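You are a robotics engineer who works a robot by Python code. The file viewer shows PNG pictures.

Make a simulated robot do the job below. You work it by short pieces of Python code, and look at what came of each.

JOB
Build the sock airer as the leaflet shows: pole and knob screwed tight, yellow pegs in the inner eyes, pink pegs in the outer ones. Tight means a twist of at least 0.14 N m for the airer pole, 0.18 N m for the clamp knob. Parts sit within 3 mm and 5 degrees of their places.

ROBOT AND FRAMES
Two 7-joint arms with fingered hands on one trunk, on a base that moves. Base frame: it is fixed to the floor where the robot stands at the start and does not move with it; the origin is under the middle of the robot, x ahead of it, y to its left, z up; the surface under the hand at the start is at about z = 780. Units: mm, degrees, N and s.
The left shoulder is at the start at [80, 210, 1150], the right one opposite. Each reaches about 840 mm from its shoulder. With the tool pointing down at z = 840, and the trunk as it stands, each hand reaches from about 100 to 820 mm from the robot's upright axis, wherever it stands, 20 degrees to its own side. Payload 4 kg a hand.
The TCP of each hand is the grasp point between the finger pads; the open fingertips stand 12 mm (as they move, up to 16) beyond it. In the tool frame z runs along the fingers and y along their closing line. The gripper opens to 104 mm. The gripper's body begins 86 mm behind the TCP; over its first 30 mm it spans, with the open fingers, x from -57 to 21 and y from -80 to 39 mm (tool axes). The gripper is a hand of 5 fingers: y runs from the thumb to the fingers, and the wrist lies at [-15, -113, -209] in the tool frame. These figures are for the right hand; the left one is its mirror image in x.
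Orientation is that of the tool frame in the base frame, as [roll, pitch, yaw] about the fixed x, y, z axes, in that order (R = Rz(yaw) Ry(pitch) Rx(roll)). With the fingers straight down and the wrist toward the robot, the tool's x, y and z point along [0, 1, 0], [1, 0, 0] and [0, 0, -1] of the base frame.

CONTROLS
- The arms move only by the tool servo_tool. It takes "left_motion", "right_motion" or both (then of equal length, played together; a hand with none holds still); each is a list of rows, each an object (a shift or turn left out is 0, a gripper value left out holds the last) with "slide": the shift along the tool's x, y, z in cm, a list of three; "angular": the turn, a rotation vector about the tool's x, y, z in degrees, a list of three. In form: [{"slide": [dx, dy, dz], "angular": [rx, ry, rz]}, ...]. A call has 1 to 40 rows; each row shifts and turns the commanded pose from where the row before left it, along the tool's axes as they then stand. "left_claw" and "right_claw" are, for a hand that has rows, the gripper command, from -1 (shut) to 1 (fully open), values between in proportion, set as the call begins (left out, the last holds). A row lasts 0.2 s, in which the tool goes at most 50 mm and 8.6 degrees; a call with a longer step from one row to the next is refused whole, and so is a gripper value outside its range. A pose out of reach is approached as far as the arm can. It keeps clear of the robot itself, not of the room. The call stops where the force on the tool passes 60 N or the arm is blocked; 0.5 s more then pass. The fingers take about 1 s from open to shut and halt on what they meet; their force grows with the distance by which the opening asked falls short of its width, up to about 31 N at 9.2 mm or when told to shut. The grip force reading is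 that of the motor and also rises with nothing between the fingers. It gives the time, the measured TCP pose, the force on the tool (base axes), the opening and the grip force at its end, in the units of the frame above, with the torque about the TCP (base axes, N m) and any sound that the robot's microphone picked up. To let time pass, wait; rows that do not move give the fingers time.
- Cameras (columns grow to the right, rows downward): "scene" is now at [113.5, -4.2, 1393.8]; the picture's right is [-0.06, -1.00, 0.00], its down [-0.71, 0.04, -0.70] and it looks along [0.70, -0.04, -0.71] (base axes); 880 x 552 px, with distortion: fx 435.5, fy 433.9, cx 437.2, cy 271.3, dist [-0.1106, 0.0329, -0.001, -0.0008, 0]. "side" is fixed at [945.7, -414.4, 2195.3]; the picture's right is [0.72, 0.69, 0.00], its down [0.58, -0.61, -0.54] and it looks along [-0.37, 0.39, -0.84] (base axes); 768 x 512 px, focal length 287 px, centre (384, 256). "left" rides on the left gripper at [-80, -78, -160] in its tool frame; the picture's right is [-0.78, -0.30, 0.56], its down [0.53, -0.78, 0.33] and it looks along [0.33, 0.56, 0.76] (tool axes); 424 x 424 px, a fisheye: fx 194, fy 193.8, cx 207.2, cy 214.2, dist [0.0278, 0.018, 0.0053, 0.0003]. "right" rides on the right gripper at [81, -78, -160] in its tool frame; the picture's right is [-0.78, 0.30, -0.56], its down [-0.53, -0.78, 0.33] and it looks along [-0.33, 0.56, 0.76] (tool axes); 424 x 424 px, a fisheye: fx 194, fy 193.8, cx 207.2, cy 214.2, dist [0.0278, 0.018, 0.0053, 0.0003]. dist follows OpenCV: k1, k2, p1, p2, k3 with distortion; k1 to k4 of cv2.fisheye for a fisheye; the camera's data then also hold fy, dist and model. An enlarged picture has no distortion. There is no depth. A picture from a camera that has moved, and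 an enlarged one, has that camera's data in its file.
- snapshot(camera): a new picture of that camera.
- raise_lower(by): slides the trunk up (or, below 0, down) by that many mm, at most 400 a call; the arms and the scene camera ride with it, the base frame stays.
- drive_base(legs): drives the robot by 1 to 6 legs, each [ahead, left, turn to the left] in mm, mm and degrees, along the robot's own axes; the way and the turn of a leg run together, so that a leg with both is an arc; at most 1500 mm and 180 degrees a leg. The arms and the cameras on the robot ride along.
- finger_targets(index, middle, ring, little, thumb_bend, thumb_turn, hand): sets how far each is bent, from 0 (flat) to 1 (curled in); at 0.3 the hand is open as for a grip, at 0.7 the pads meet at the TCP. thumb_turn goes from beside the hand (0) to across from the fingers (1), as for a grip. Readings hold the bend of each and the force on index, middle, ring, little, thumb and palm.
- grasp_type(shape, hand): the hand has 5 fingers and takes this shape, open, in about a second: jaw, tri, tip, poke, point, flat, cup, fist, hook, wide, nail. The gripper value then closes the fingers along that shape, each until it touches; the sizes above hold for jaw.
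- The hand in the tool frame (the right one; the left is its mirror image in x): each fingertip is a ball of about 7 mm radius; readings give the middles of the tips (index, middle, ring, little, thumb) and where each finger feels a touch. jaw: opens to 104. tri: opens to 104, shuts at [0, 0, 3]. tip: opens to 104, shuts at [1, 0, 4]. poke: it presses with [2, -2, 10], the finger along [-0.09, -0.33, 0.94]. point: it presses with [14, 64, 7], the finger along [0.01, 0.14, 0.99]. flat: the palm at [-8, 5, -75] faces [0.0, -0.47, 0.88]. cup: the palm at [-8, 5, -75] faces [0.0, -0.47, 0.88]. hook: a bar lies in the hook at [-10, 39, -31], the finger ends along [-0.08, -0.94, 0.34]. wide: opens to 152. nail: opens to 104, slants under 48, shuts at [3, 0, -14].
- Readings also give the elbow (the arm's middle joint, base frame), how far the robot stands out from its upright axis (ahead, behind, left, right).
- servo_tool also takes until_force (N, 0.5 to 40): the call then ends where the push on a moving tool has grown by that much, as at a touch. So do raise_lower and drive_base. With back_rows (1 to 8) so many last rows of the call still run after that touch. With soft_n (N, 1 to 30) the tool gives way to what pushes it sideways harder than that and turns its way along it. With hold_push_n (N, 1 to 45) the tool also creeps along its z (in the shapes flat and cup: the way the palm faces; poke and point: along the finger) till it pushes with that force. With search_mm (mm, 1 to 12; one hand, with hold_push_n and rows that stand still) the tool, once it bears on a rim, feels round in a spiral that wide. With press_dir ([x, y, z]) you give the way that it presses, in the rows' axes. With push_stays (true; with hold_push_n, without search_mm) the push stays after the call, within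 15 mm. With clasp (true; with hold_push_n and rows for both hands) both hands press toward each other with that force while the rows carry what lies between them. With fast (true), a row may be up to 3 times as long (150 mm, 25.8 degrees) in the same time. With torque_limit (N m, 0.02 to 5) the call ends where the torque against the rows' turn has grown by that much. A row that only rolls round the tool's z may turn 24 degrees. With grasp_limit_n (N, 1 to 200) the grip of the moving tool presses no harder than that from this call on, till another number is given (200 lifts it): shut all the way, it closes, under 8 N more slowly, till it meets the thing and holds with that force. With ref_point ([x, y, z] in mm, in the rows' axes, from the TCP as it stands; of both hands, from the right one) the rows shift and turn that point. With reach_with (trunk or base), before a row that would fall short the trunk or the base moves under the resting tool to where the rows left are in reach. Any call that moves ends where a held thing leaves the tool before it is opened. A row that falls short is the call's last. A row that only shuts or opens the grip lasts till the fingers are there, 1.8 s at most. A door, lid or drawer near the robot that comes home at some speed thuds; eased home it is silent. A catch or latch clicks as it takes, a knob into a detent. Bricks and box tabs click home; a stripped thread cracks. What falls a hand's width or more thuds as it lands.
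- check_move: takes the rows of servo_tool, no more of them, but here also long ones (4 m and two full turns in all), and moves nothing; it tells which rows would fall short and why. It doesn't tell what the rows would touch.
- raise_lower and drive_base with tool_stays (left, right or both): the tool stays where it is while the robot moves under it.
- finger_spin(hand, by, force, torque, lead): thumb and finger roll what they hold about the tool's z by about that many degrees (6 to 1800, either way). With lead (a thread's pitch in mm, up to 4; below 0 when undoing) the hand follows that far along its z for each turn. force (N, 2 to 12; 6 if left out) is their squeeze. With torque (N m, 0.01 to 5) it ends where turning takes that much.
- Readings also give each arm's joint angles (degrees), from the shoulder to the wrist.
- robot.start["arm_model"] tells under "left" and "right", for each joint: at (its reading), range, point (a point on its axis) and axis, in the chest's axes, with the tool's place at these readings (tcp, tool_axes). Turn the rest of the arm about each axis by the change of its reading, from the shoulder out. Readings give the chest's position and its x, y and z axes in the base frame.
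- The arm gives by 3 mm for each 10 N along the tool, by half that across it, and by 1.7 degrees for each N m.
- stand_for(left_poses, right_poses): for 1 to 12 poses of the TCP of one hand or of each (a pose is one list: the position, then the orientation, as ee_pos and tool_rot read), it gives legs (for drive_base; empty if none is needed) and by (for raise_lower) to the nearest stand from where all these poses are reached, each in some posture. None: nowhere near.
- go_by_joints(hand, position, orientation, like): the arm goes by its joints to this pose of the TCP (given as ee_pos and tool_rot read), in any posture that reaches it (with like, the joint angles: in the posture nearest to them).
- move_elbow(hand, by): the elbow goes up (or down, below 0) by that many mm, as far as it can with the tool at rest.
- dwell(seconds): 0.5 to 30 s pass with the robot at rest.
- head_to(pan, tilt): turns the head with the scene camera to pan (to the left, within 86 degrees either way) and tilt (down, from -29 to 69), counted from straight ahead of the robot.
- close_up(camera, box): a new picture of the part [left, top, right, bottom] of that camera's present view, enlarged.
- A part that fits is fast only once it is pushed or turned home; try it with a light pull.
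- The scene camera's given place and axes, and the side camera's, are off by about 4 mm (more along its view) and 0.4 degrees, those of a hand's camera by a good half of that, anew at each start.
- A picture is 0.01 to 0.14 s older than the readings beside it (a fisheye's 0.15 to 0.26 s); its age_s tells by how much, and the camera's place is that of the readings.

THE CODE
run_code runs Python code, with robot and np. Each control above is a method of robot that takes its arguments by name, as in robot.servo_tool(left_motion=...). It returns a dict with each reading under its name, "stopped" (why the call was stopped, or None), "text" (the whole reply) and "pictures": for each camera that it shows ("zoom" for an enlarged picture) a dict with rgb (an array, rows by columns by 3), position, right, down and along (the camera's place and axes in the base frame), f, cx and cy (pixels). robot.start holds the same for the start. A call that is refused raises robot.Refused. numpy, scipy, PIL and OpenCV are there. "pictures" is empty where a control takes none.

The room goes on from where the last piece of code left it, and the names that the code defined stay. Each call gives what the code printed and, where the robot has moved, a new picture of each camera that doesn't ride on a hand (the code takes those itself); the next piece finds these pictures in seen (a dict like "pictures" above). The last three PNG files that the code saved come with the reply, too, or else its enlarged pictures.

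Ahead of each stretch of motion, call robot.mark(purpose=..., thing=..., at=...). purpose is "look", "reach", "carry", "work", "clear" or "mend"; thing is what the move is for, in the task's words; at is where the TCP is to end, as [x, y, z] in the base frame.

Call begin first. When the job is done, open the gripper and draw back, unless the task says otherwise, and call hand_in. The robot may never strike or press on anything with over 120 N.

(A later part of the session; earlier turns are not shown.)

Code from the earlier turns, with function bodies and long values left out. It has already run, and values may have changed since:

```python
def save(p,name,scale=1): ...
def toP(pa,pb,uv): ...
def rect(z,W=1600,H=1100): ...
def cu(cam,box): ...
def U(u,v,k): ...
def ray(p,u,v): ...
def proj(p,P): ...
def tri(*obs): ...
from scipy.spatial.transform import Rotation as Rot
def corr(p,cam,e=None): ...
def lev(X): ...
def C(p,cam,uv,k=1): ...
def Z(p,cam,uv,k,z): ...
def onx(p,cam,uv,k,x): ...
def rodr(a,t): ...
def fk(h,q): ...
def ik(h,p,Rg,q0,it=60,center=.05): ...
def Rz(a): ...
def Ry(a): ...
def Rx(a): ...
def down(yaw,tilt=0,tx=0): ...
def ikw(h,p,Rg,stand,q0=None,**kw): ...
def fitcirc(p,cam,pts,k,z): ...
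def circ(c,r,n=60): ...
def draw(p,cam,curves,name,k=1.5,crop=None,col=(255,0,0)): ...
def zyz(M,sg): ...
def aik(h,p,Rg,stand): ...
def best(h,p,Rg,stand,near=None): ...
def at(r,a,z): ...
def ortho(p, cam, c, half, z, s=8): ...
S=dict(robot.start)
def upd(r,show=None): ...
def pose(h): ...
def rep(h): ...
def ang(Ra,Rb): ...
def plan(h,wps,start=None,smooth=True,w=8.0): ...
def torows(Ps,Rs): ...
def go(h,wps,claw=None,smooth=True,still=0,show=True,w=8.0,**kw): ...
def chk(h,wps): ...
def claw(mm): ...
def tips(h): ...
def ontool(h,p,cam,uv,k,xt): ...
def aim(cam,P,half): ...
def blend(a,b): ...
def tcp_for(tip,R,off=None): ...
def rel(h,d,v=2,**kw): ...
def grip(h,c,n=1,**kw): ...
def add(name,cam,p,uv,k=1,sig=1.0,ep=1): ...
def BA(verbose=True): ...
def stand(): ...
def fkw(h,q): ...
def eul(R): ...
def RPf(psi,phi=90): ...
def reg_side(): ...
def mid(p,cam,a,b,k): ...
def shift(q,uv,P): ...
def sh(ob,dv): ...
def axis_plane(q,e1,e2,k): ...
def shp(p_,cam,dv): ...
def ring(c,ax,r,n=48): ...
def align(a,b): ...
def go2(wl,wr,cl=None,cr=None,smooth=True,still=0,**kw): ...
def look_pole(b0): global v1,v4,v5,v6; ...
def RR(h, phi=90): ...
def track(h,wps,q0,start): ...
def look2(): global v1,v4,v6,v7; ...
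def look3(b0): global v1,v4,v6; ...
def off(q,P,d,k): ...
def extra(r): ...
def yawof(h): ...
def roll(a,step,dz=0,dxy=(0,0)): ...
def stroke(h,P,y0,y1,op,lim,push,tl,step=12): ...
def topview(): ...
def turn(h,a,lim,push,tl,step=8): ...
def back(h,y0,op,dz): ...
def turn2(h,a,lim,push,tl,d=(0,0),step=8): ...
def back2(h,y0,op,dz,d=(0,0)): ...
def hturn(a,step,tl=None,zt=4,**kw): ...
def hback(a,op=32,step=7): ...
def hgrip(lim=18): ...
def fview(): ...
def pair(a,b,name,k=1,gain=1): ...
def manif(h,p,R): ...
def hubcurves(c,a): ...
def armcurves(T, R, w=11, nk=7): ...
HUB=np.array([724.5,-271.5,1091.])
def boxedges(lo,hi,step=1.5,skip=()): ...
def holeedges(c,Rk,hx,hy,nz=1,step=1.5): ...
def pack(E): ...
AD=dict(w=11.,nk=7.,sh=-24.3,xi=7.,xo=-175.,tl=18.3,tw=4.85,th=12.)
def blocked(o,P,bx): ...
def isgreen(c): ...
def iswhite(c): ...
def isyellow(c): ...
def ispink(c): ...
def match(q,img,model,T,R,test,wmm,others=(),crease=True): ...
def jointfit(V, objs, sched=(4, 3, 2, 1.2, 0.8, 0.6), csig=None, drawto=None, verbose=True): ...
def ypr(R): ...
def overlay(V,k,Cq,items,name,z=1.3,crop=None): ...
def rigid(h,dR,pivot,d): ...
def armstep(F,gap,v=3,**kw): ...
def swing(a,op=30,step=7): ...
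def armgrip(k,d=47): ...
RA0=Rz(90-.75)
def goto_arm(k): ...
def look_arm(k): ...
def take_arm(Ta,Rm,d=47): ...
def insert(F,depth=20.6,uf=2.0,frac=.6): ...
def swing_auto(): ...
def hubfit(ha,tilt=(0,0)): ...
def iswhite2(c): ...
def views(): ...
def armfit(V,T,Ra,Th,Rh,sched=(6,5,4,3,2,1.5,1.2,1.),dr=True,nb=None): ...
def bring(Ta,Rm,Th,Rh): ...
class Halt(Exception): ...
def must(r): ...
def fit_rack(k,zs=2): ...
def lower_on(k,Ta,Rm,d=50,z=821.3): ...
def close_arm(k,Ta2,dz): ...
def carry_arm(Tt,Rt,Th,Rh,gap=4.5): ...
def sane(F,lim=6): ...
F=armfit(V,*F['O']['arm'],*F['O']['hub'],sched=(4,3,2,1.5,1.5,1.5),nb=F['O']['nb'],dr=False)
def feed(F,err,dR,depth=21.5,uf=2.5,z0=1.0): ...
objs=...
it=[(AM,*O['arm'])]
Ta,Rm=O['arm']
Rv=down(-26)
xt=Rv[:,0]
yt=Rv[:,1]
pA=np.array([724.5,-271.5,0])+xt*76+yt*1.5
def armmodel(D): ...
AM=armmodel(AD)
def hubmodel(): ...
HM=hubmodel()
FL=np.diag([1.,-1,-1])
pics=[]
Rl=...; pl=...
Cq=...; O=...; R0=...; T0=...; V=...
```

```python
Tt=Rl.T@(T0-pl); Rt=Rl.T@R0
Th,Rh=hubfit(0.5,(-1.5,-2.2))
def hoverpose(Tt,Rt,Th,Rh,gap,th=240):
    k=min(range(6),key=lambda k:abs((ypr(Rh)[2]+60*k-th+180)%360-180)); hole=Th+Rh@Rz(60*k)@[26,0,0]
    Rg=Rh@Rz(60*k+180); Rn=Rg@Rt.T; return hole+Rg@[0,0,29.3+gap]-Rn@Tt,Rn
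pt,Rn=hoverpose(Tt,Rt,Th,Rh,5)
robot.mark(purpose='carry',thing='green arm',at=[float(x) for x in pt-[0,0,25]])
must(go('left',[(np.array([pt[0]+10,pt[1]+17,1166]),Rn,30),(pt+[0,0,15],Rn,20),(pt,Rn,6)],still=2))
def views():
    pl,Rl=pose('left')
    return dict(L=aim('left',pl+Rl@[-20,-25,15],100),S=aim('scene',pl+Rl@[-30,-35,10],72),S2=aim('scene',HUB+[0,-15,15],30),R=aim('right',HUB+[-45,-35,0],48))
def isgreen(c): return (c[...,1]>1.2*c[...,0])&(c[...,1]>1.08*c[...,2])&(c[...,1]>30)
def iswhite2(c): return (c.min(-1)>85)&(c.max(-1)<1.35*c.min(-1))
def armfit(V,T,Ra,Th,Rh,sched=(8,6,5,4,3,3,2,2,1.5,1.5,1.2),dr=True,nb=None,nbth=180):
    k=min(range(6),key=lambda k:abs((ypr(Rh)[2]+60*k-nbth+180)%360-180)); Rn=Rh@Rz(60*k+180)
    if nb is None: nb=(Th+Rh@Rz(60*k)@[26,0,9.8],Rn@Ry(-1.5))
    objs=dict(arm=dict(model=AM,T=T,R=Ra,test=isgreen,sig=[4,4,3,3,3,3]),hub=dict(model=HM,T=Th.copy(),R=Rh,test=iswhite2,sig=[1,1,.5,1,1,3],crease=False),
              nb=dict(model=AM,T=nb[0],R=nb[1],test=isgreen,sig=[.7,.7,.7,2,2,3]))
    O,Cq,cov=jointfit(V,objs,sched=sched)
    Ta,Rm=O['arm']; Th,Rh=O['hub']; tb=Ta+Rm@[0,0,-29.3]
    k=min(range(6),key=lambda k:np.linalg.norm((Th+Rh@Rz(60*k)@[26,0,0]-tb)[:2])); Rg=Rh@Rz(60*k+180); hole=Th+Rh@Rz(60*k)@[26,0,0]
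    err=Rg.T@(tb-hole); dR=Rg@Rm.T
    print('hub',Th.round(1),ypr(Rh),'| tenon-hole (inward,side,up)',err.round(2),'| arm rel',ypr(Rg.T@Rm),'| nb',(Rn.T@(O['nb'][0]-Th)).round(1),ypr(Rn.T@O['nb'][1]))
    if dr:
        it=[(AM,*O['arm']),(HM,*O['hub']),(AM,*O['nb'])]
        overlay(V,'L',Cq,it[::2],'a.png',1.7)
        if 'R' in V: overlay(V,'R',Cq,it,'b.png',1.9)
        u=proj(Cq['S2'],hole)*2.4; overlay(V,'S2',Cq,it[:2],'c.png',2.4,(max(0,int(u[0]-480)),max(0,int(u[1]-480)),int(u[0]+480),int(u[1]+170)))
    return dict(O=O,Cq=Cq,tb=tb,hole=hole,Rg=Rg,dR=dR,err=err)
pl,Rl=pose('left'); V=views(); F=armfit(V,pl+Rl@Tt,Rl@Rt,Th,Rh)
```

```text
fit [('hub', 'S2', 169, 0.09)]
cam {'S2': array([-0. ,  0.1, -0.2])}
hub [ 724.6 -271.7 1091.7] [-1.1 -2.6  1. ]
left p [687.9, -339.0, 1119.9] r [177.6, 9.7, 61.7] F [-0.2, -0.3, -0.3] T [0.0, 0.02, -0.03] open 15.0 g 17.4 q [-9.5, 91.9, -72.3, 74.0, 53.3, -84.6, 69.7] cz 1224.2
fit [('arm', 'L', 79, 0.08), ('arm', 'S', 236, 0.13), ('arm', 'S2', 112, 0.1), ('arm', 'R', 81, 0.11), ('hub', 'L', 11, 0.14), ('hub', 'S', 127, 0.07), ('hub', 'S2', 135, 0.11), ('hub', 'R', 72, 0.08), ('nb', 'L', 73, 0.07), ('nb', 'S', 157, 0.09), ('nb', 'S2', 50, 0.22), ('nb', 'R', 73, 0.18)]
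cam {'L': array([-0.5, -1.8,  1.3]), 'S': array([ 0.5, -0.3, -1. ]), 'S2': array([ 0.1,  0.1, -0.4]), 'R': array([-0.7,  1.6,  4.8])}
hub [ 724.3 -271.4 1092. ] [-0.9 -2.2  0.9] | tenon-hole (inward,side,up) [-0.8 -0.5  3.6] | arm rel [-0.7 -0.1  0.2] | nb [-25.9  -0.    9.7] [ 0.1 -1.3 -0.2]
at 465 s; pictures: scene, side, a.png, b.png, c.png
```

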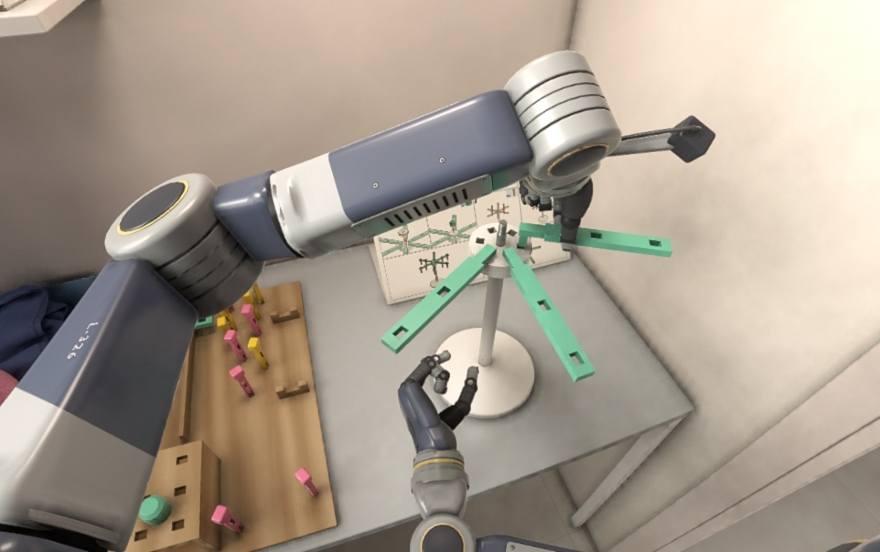

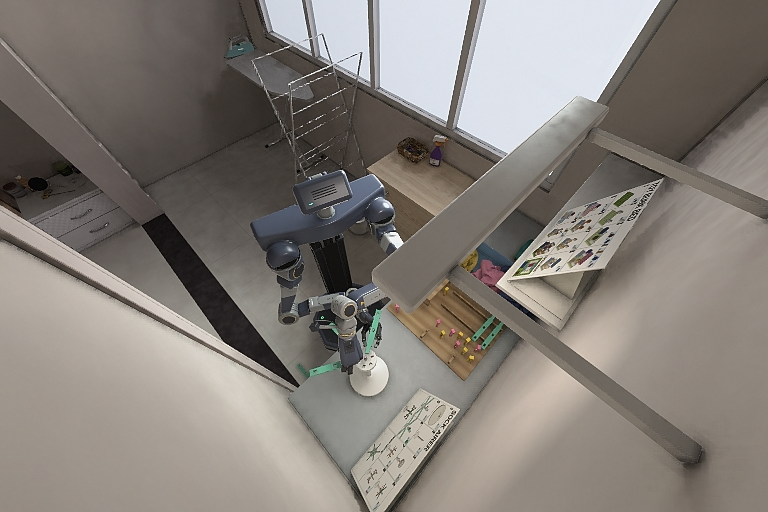

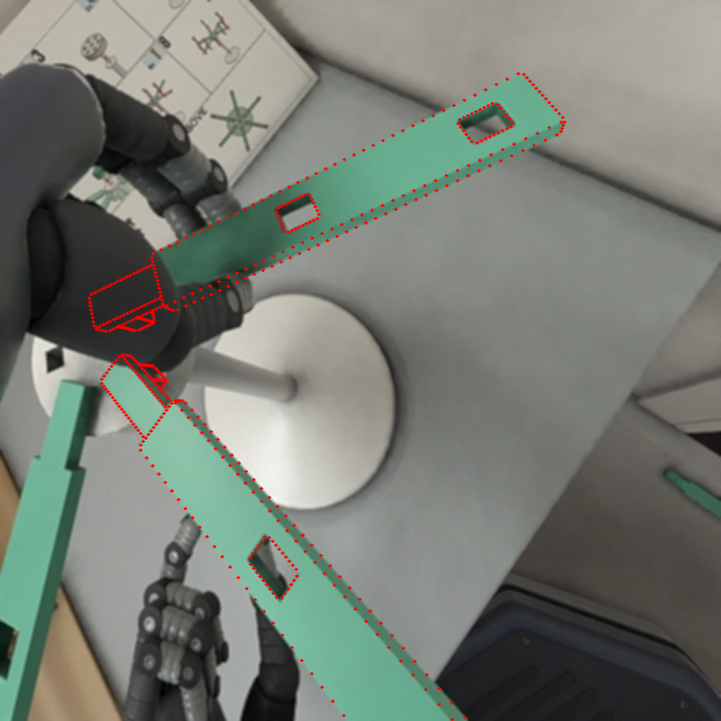

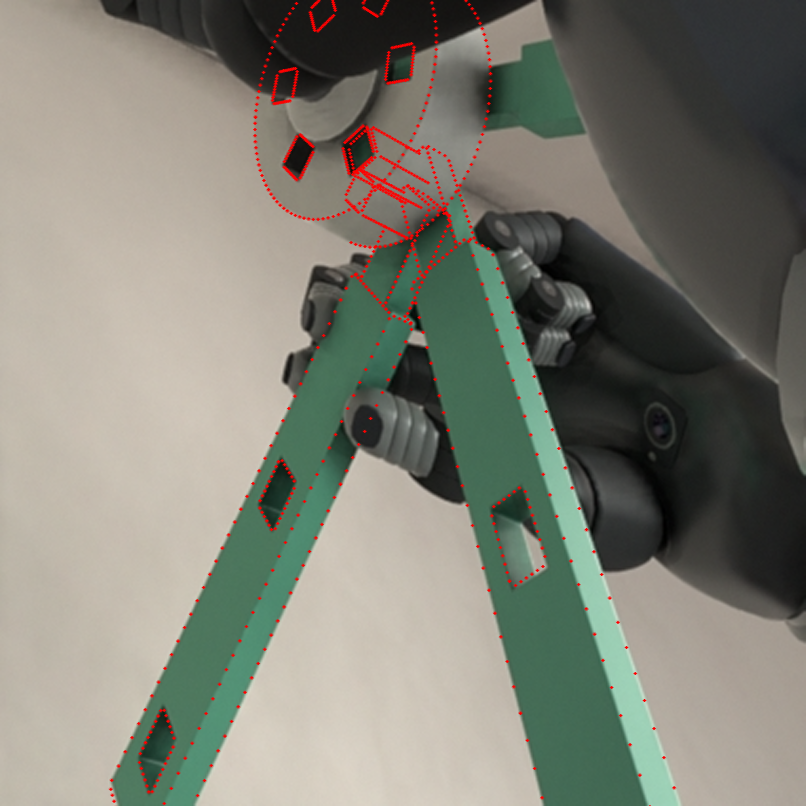

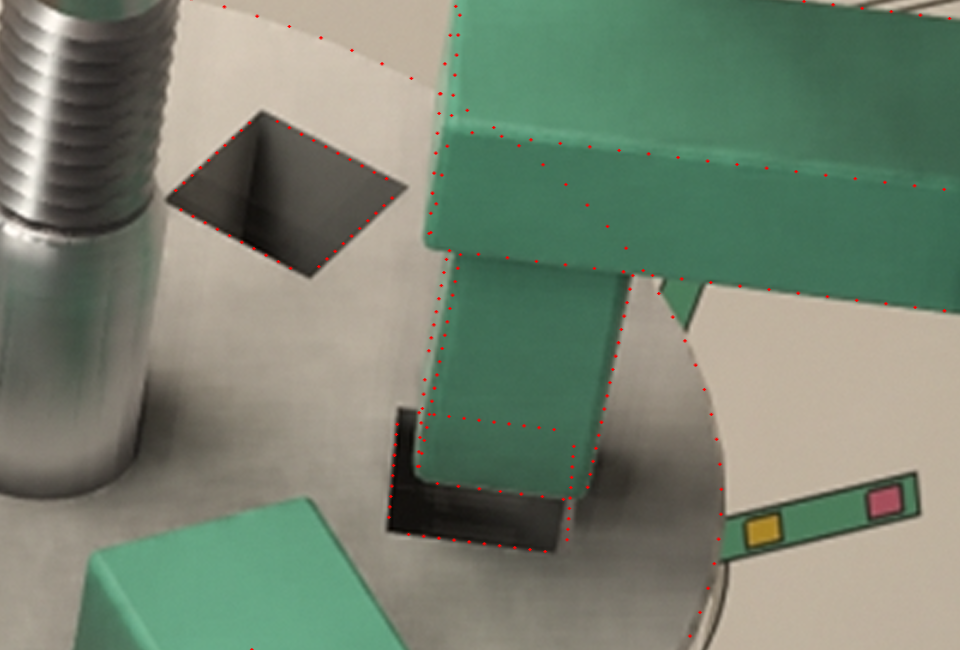

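```python
vf=aim('left',(290,-508,10),22); save(vf,'d.png',1.5)
def enter(F,depth=4.):
    Rg=F['Rg']; u=Rg[:,2]; err=F['err']; z0=max(1.5,err[2]-2); d=Rg@[-err[0],-err[1],z0-err[2]]
    dR=Rot.from_rotvec(Rot.from_matrix(F['dR']).as_rotvec()*.7).as_matrix()
    p1,R1=rigid('left',dR,F['tb'],d)
    must(go('left',[(p1,R1,1.2),(p1-u*(z0+depth),None,1.3)],w=1.,smooth=False))
    Ta,Rm=F['O']['arm']; T=F['tb']+d+dR@(Ta-F['tb'])-u*(z0+depth)
    return armfit(views(),T,dR@Rm,*F['O']['hub'],sched=(5,4,3,3,2,2,1.5,1.5,1.2),nb=F['O']['nb'])
F1=enter(F); save(vf,'d.png',1.5)
```

```text
left p [688.6, -337.3, 1113.7] r [178.1, 9.7, 61.8] F [0.4, -0.2, 0.1] T [0.01, -0.01, -0.02] open 14.8 g 17.8 q [-9.4, 91.2, -72.4, 73.9, 53.1, -84.3, 69.6] cz 1224.2
fit [('arm', 'L', 82, 0.09), ('arm', 'S', 229, 0.12), ('arm', 'S2', 104, 0.09), ('arm', 'R', 88, 0.1), ('hub', 'L', 20, 0.15), ('hub', 'S', 118, 0.07), ('hub', 'S2', 122, 0.13), ('hub', 'R', 77, 0.09), ('nb', 'L', 73, 0.09), ('nb', 'S', 150, 0.1), ('nb', 'S2', 47, 0.18), ('nb', 'R', 69, 0.12)]
cam {'L': array([-0.8, -1.5,  1.9]), 'S': array([ 0.6, -0.2, -1. ]), 'S2': array([ 0.1,  0.1, -0.3]), 'R': array([-1.1,  1.9,  4.5])}
hub [ 724.2 -271.4 1092.1] [-1.  -2.   0.8] | tenon-hole (inward,side,up) [-0.1  0.9 -2.3] | arm rel [ 0.1 -0.2  0.4] | nb [-26.3   0.2   9.8] [-0.3 -1.8 -0.1]
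at 467 s; pictures: scene, side, b.png, c.png, d.png
```

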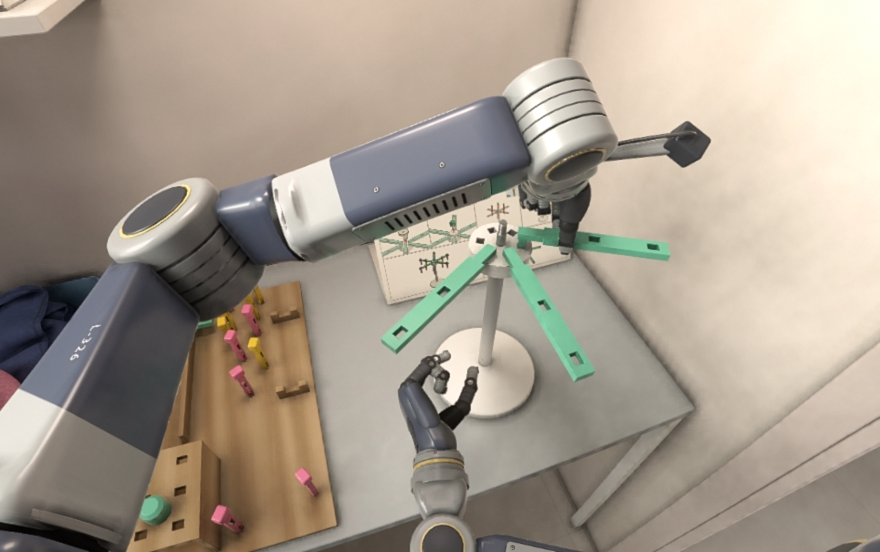

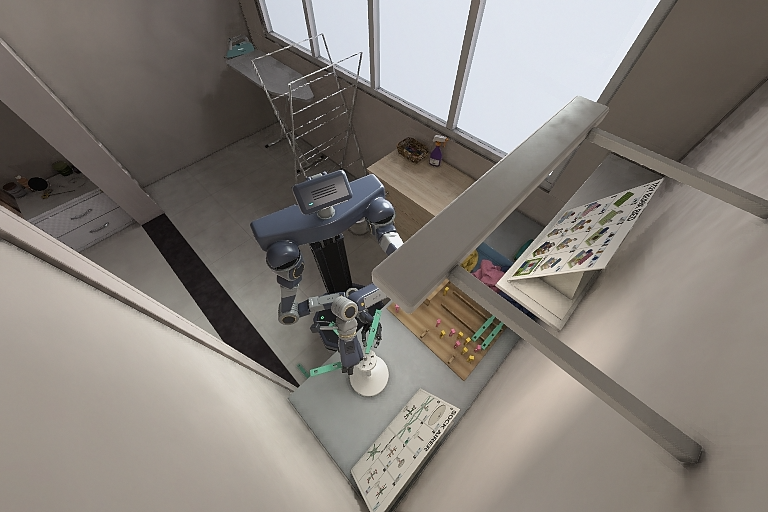

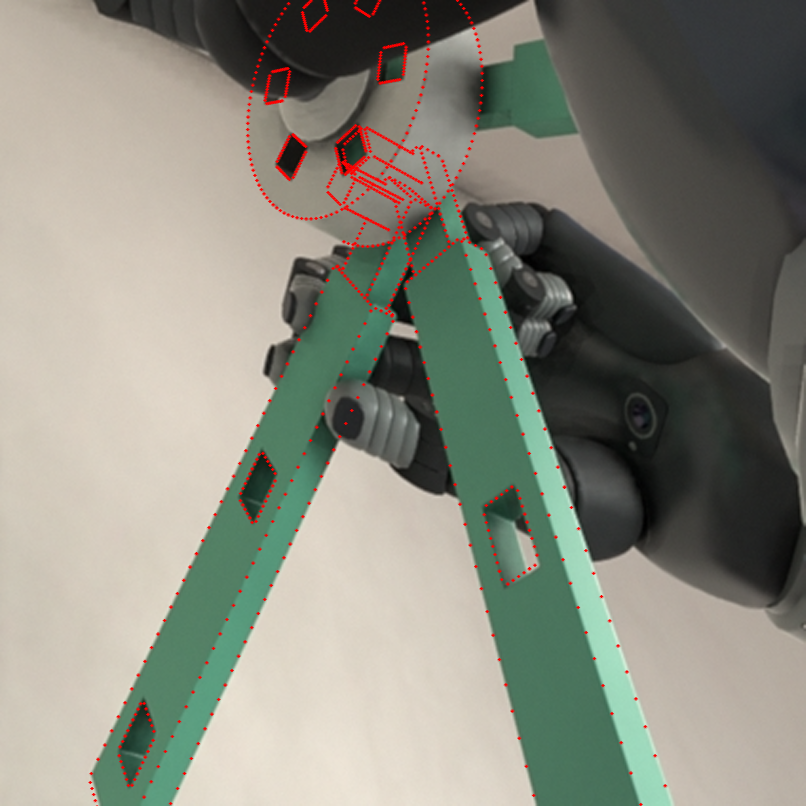

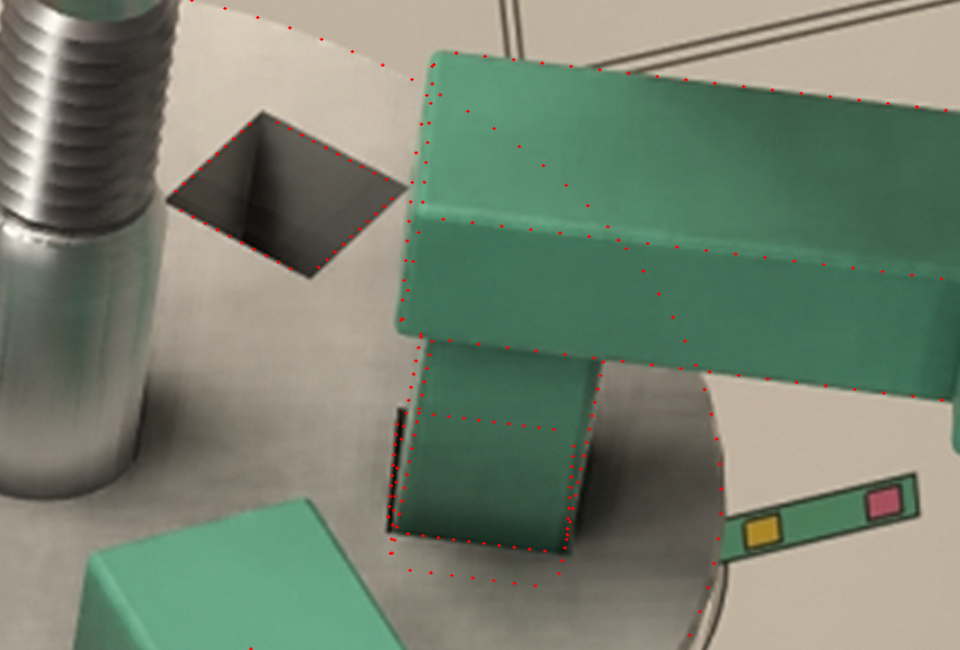

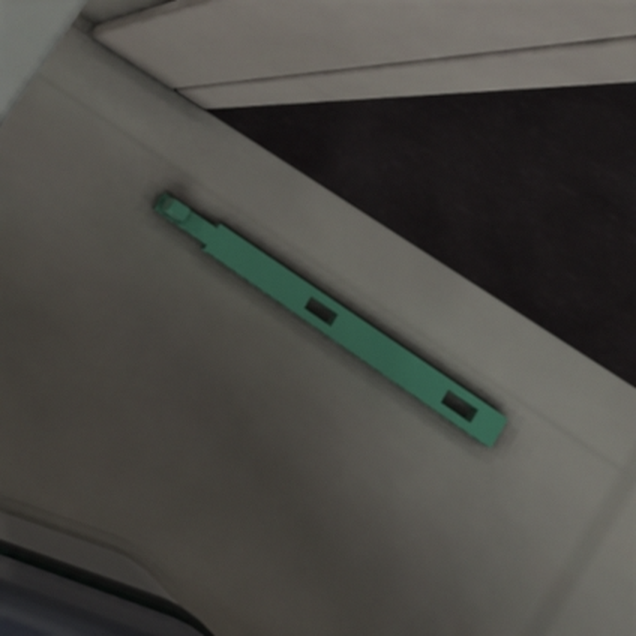

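```python
def home(F,extra=1.5):
    u=F['Rg'][:,2]; p,R=pose('left'); L=20.3+F['err'][2]+extra
    must(go('left',[(p-u*(L-3),None,3),(p-u*L,None,1.5)],smooth=False,still=1))
    Ta,Rm=F['O']['arm']
    return armfit(views(),Ta-u*(L-extra),Rm,*F['O']['hub'],sched=(5,4,3,3,2,2,1.5,1.5,1.2),nb=F['O']['nb'],dr=False)
F=home(F1); save(aim('scene',HUB+[0,-15,15],30),'c.png',1.)
```

```text
left p [687.8, -339.0, 1095.2] r [178.2, 9.7, 61.7] F [-1.0, -2.5, 2.7] T [0.03, 0.0, 0.01] open 14.7 g 17.7 q [-8.7, 88.8, -74.3, 75.2, 51.4, -82.3, 71.0] cz 1228.0
fit [('arm', 'L', 72, 0.1), ('arm', 'S', 217, 0.13), ('arm', 'S2', 78, 0.09), ('arm', 'R', 17, 0.09), ('hub', 'L', 5, 0.11), ('hub', 'S', 114, 0.06), ('hub', 'S2', 118, 0.12), ('hub', 'R', 79, 0.09), ('nb', 'L', 67, 0.1), ('nb', 'S', 167, 0.12), ('nb', 'S2', 40, 0.24), ('nb', 'R', 87, 0.14)]
cam {'L': array([-1.9, -0.7,  0.4]), 'S': array([-0.3,  0.3,  0.2]), 'S2': array([ 0.3,  0.1, -0.2]), 'R': array([-0.4,  1.8,  4.4])}
hub [ 724.7 -271.4 1091.9] [ 0.1 -2.4  0.9] | tenon-hole (inward,side,up) [  0.4   2.9 -17.2] | arm rel [ 0.6 -0.4 -0.8] | nb [-26.5  -0.1   9.8] [ 0.7 -2.   0.2]
at 469 s; pictures: scene, side, c.png
```

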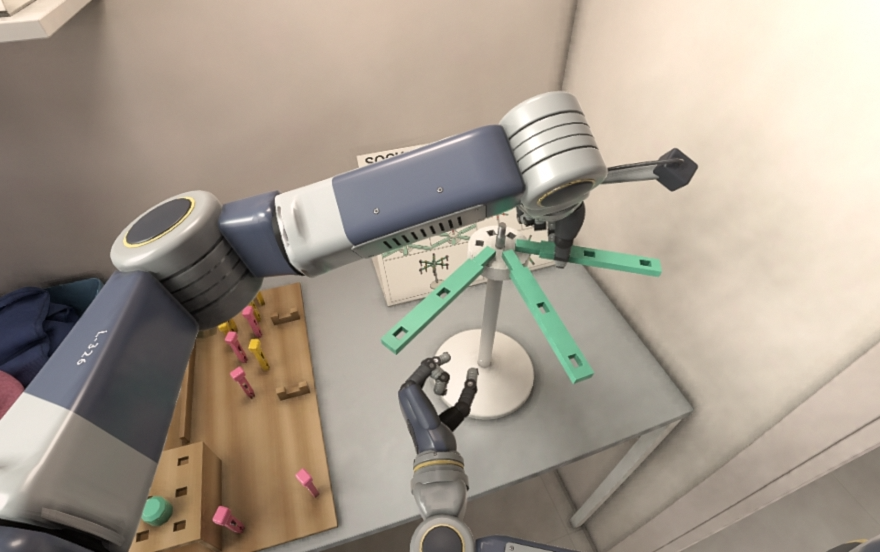

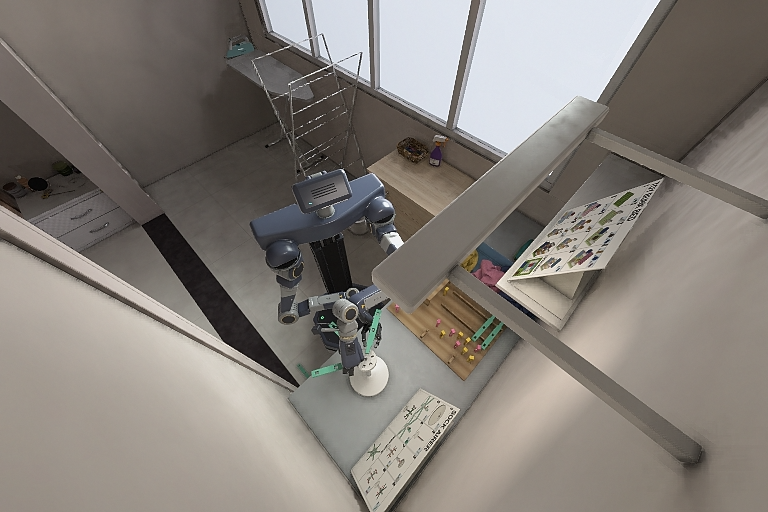

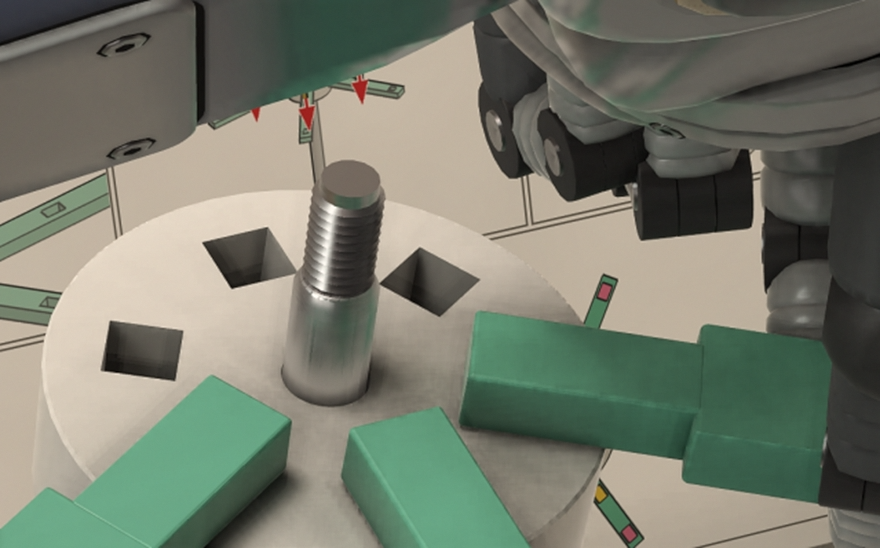

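```python
def swing(a,op=30,step=7,dz=.6):
    p,R=pose('left'); c=np.array([HUB[0],HUB[1],p[2]]); n=int(np.ceil(abs(a)/step)); R0=down(yawof('left'))
    wps=[(p+[0,0,dz/2],R,1),(p+[0,0,dz],R,1)]; rv=Rot.from_matrix(R0@R.T).as_rotvec()
    fr=np.cumsum(np.array([.4]+[1]*(n-1)+[.6,.25])); fr/=fr[-1]
    for f in fr: wps.append((c+Rz(a*f)@(p-c)+[0,0,dz],Rz(a*f)@Rot.from_rotvec(rv*f).as_matrix()@R,50))
    return must(go('left',wps,claw=claw(op),smooth=False,w=8.5,still=1))
def goto_arm(k):
    pl,Rl=pose('left'); g=armgrip(k,50)
    robot.mark(purpose='reach',thing='green arm',at=[float(x) for x in g])
    must(go('left',[(pl+[0,0,8],None,6),(pl+[0,0,50],None,25),(np.array([(pl[0]+g[0])/2,0,1140]),down(-45),45),(g+[0,-30,130],down(-.75),45),(g+[0,0,40],down(-.75),30)],claw=claw(32),still=1))
    return fit_rack(k)
swing_auto()
Ta,Rm=goto_arm(4)
Th,Rh=hubfit(0,(-2,-1.5))
```

```text
left p [648.2, -264.7, 1092.8] r [179.9, 0.0, -4.4] F [-0.5, 0.0, 0.1] T [0.05, 0.01, 0.02] open 29.5 g 0.1 q [6.4, 84.1, -66.2, 82.4, 84.5, -75.7, -6.3] cz 1222.8
left p [974.3, 306.3, 863.4] r [-180.0, -0.1, 89.4] F [-0.4, -0.6, -0.2] T [0.02, -0.01, 0.0] open 30.7 g 0.1 q [58.1, 62.4, -68.5, 48.4, 55.2, -49.2, 0.6] cz 1228.0
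arm off [ 1.4 -0.1  2.2] [ 0.  -0.  87.8]
fit [('hub', 'S2', 146, 0.11)]
cam {'S2': array([-0. , -0. , -0.2])}
hub [ 724.6 -271.5 1091.7] [-2.4 -1.1 -0.6]
at 479 s; pictures: scene, side, c.png
```

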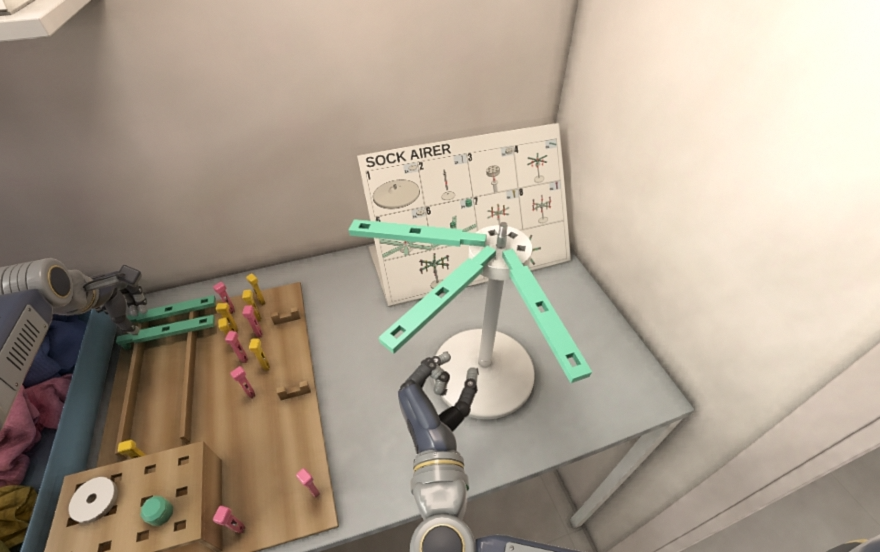

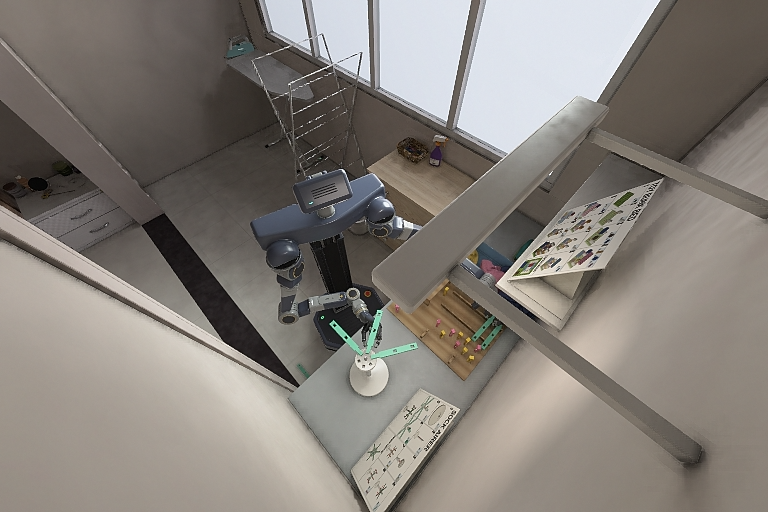

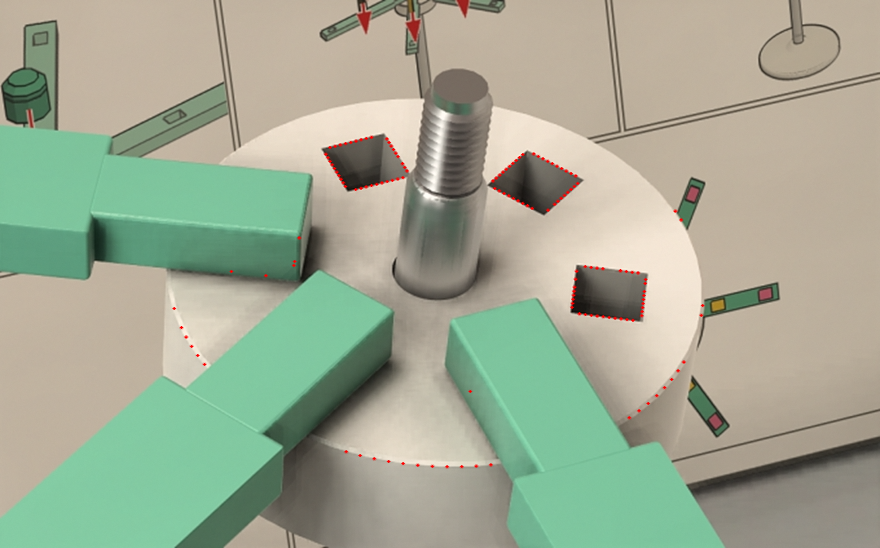

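```python
def lower_on(k,Ta,Rm,d=48,z=821.5):
    g=Ta+Rm@[-d,0,0]; g[2]=z; yw=ypr(Rm)[2]-90
    must(go('left',[(g+[0,0,10],down(yw),18),(g,None,6)],claw=claw(32),still=0))
    return fit_rack(k)
Ta2,Rm2=lower_on(4,Ta,Rm); pl,Rl=pose('left'); zt=(Rl.T@(Ta2-pl)); print('in tool',zt.round(1))
dz=float(np.clip(.5*(821.5-pl[2])+.5*(-1.5-zt[2]),-2.5,1.5)); print('dz',dz)
RA0_=RA0; RA0=Rm2; Tt,Rt=close_arm(4,Ta2,dz); RA0=RA0_
v=aim('scene',pose('left')[0],16); save(v,'b.png',1)
```

```text
left p [977.0, 308.5, 824.2] r [179.8, 0.0, 88.0] F [0.3, -0.8, 0.4] T [0.01, -0.02, 0.01] open 30.7 g 0.0 q [55.5, 59.6, -67.1, 41.4, 57.4, -43.8, -6.2] cz 1228.0
arm off [2.4 1.  0.5] [ 0.  -0.1 87.9]
in tool [48.3  0.2  0.3]
dz -2.2400077134685623
left p [977.1, 309.2, 822.2] r [179.7, 0.0, 88.0] F [-0.2, -0.7, 1.8] T [0.01, -0.05, 0.0] open 14.8 g 18.0 q [55.5, 59.4, -67.1, 41.3, 57.3, -43.5, -6.3] cz 1228.1
[[-9.1, 9.6, 4.2], [9.1, 9.5, 4.3], None, None, [0.2, -12.3, 3.4]] [9.2, 8.6, 0.1, 0.1, 17.7, 0.0]
in hand [48.  -1.7 -2.3] [-179.7    0.2   -0.9] touch centre -1.4
at 482 s; pictures: scene, side, a.png, b.png
```

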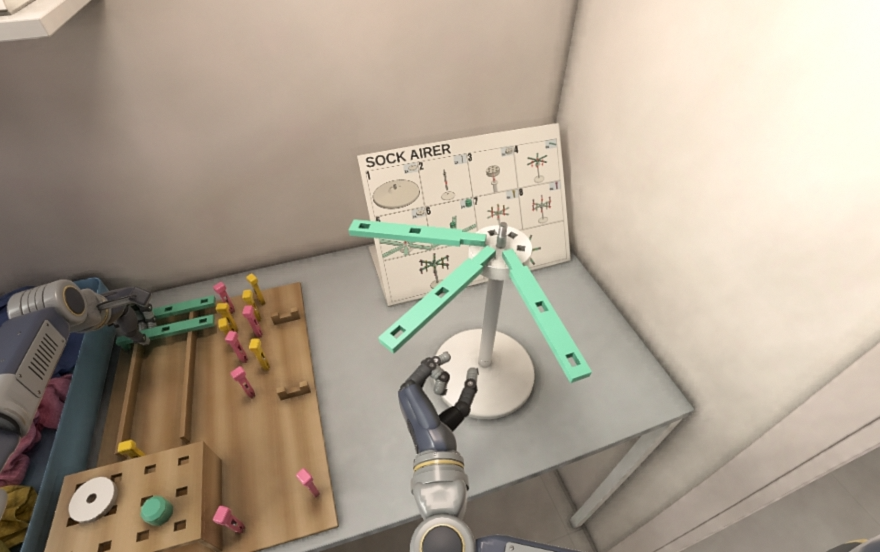

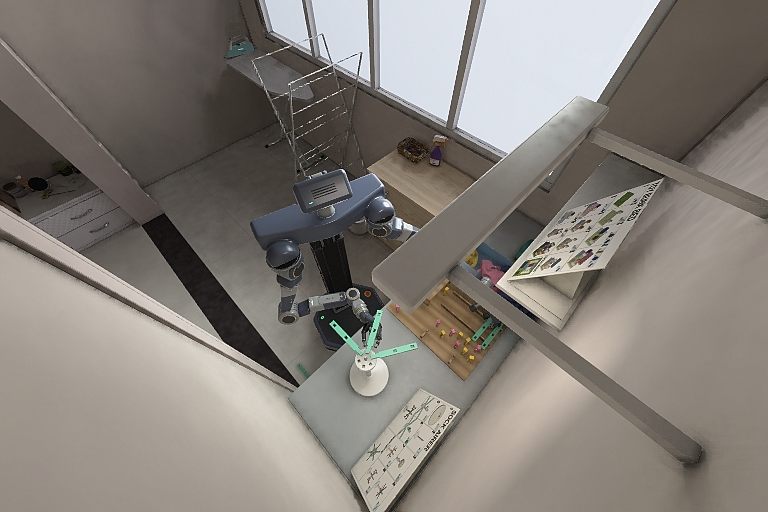

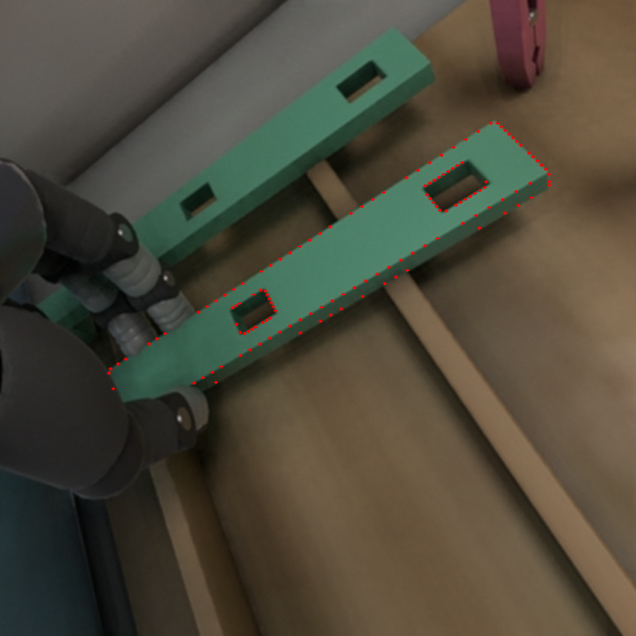

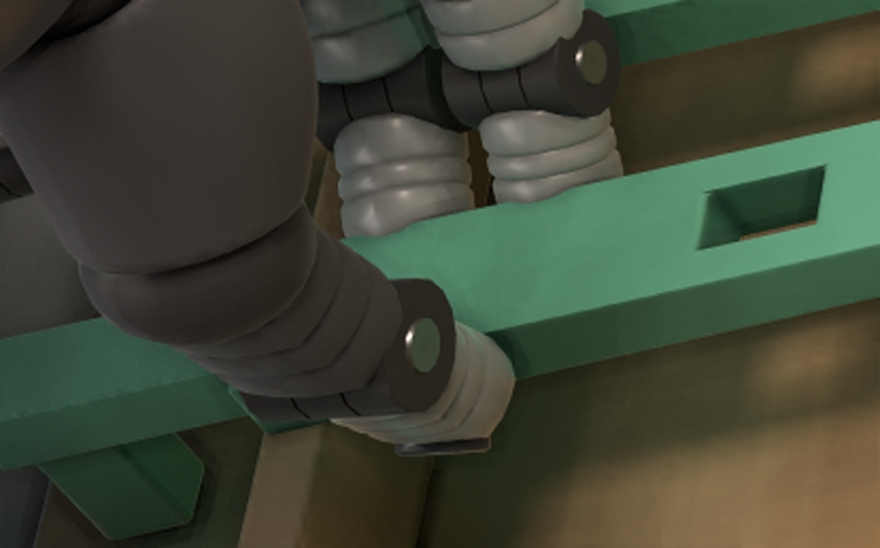

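```python
def carry_arm(Tt,Rt,Th,Rh,gap=5.5):
    pl,Rl=pose('left'); pt,Rn=hoverpose(Tt,Rt@Ry(-.5),Th,Rh,gap)
    robot.mark(purpose='carry',thing='green arm',at=[float(x) for x in pt-[0,0,20+gap]])
    mid_=np.array([(pl[0]+pt[0])/2+10,120,1135])
    must(go('left',[(pl+[0,0,12],None,6),(pl+[0,0,95],None,28),(mid_,down(-10),45),(pt+[25,170,48],down(-24),45),(pt+[0,0,45],Rn,35),(pt+[0,0,12],Rn,20),(pt,Rn,6)],still=2))
    print(S.get('left_touch'),S['left_finger forces'])
    pl,Rl=pose('left'); return pl+Rl@Tt,Rl@Rt
T,Ra=carry_arm(Tt+[0,0,-.5],Rt,Th,Rh)
V=views(); F=armfit(V,T,Ra,Th,Rh)
```

```text
left p [685.5, -333.4, 1127.2] r [177.9, 2.2, 58.4] F [0.0, 0.1, -0.2] T [0.05, 0.0, 0.01] open 14.6 g 17.9 q [-12.0, 94.8, -74.9, 71.3, 54.9, -87.1, 63.9] cz 1228.3
[[-9.7, 9.0, 4.6], [9.6, 10.5, 4.3], None, None, [-0.2, -12.9, 3.0]] [9.3, 8.5, 0.0, 0.0, 17.8, 0.0]
fit [('arm', 'L', 86, 0.08), ('arm', 'S', 253, 0.12), ('arm', 'S2', 116, 0.1), ('arm', 'R', 90, 0.09), ('hub', 'L', 3, 0.06), ('hub', 'S', 106, 0.07), ('hub', 'S2', 103, 0.1), ('hub', 'R', 65, 0.07), ('nb', 'L', 62, 0.08), ('nb', 'S', 158, 0.1), ('nb', 'S2', 44, 0.18), ('nb', 'R', 67, 0.19)]
cam {'L': array([ 0.4, -1.1, -0.2]), 'S': array([ 0.7, -0.4, -1.1]), 'S2': array([ 0. ,  0. , -0.2]), 'R': array([-0.9,  1.8,  4.9])}
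hub [ 724.2 -271.1 1092.1] [-1.8 -0.9 -0.6] | tenon-hole (inward,side,up) [-0.5 -0.5  5.1] | arm rel [-0.1  0.3 -2.1] | nb [-26.2  -0.    9.9] [ 0.  -1.6 -0.1]
at 490 s; pictures: scene, side, a.png, b.png, c.png
```

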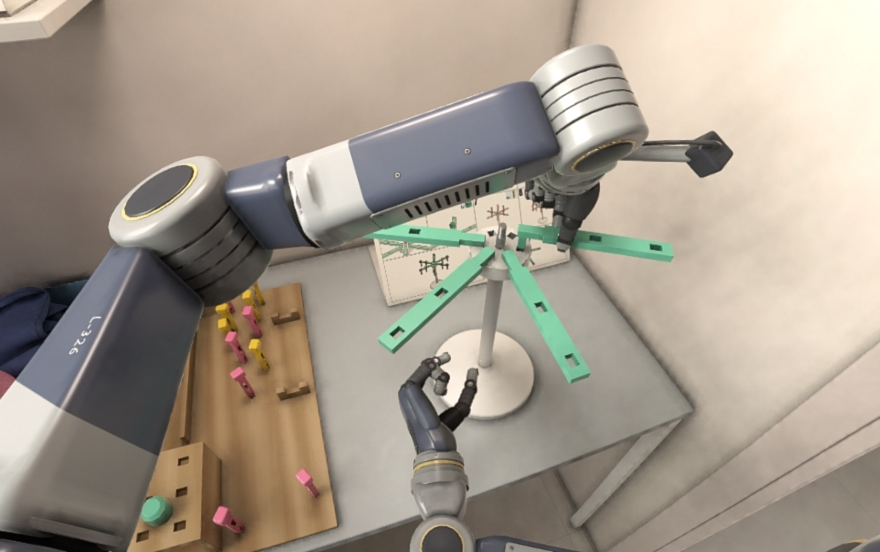

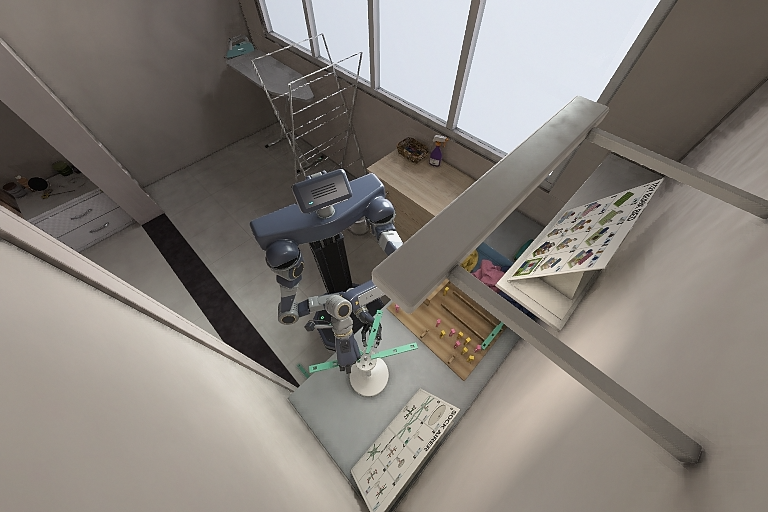

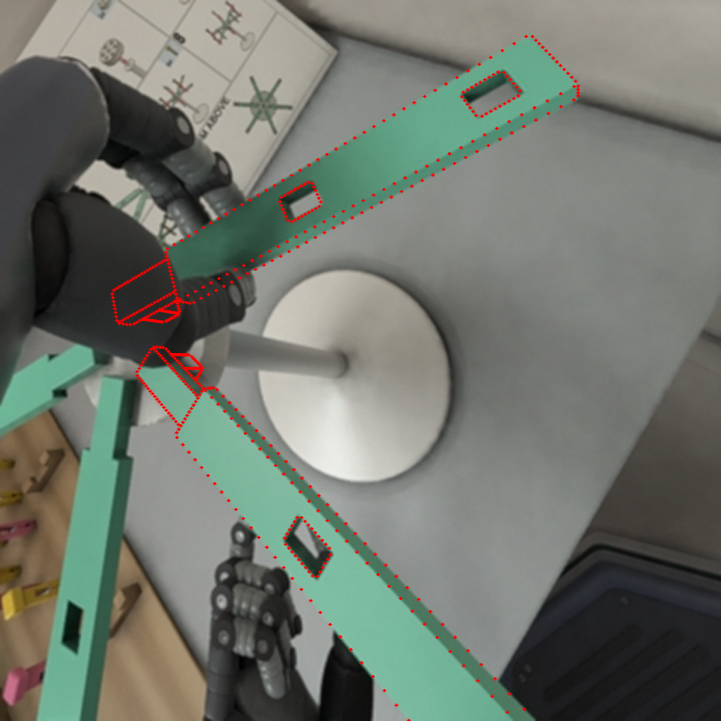

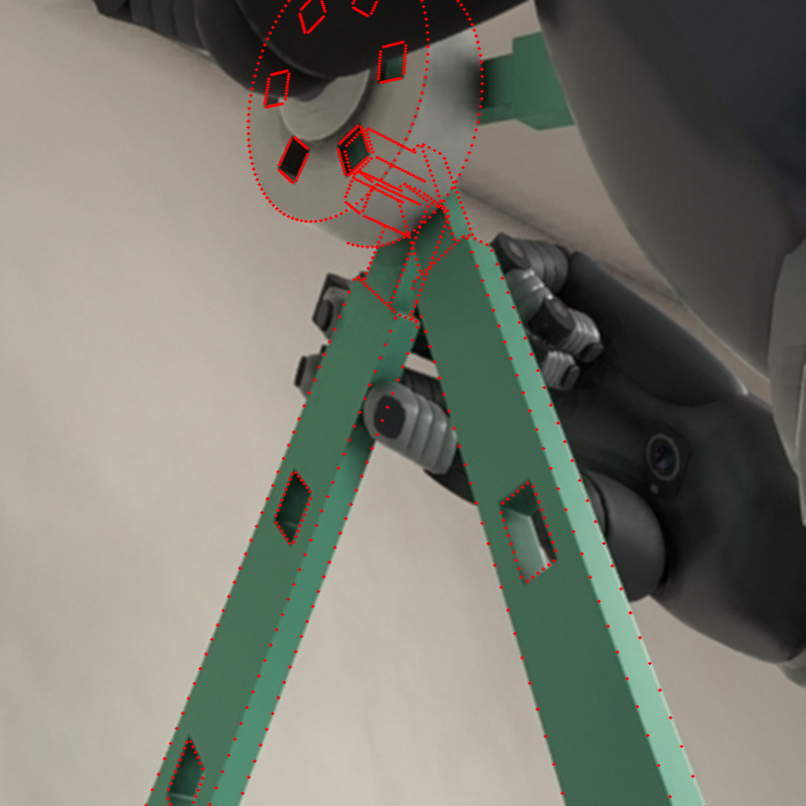

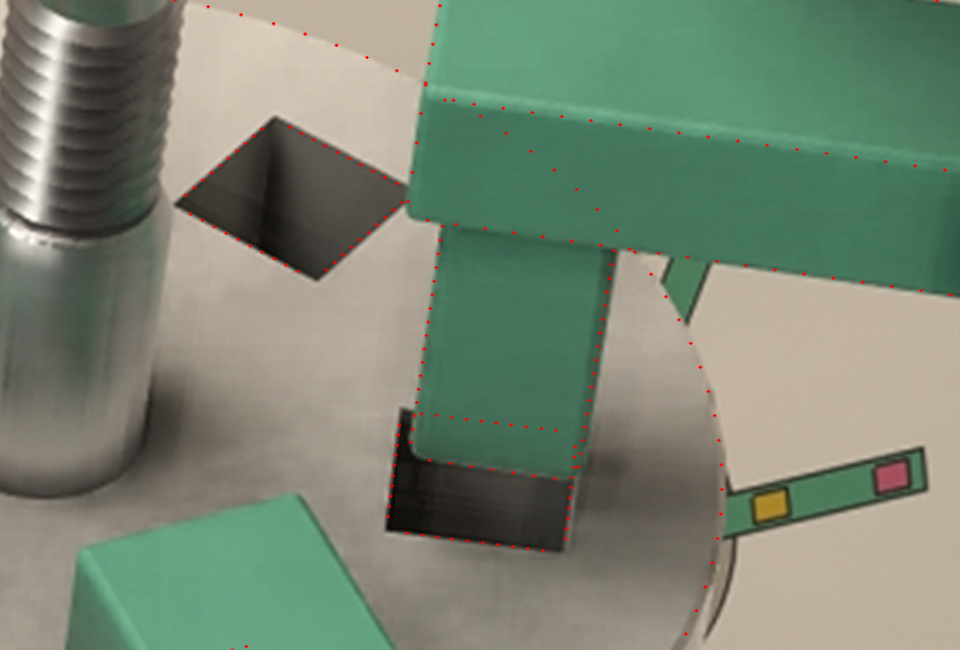

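```python
F['err']=F['err']-[0,.2,0]
F1=enter(F,4.5)
if F1['err'][2]<-1.5 and abs(ypr(F1['Rg'].T@F1['O']['arm'][1])[1])<1.6:
    F=home(F1); save(aim('scene',HUB+[0,-15,15],30),'c.png',1.); print('homed')
```

```text
left p [686.9, -335.2, 1117.5] r [178.0, 2.3, 59.7] F [0.2, 0.2, -0.2] T [0.0, 0.01, -0.02] open 15.4 g 18.1 q [-12.4, 94.9, -76.3, 70.9, 54.9, -86.8, 65.6] cz 1225.6
fit [('arm', 'L', 83, 0.09), ('arm', 'S', 251, 0.13), ('arm', 'S2', 105, 0.1), ('arm', 'R', 82, 0.1), ('hub', 'L', 3, 0.14), ('hub', 'S', 95, 0.09), ('hub', 'S2', 100, 0.12), ('hub', 'R', 71, 0.1), ('nb', 'L', 63, 0.08), ('nb', 'S', 161, 0.09), ('nb', 'S2', 44, 0.19), ('nb', 'R', 63, 0.13)]
cam {'L': array([ 0.7, -0.2,  0.3]), 'S': array([ 0.3, -0.3, -0.8]), 'S2': array([-0.1,  0. , -0.3]), 'R': array([-0.5,  1.1,  6.3])}
hub [ 723.9 -271.  1092.3] [-1.9 -1.4 -1.1] | tenon-hole (inward,side,up) [-0.2  0.4 -2. ] | arm rel [ 1.2 -0.8  0.7] | nb [-26.1   0.1   9.4] [-0.5 -2.1 -0.5]
left p [687.2, -334.8, 1098.2] r [177.9, 2.3, 59.7] F [-0.8, -1.7, 0.4] T [0.02, -0.01, -0.05] open 15.5 g 17.4 q [-12.1, 92.6, -77.3, 71.7, 53.1, -85.4, 66.6] cz 1225.6
fit [('arm', 'L', 80, 0.11), ('arm', 'S', 212, 0.13), ('arm', 'S2', 80, 0.09), ('arm', 'R', 14, 0.56), ('hub', 'L', 4, 0.12), ('hub', 'S', 83, 0.06), ('hub', 'S2', 83, 0.12), ('hub', 'R', 83, 0.09), ('nb', 'L', 60, 0.1), ('nb', 'S', 175, 0.09), ('nb', 'S2', 43, 0.13), ('nb', 'R', 75, 0.15)]
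cam {'L': array([-2. , -1.6,  0.2]), 'S': array([-0.1,  0.1,  0. ]), 'S2': array([0.2, 0.1, 0. ]), 'R': array([-0.7,  1.4,  4.8])}
hub [ 724.4 -271.4 1092.1] [-1.1 -1.8 -2.2] | tenon-hole (inward,side,up) [  0.4   2.5 -17.6] | arm rel [ 0.8 -1.   2.1] | nb [-26.4   0.5   9.8] [ 0.2 -2.  -1.2]
homed
at 494 s; pictures: scene, side, a.png, b.png, c.png
```

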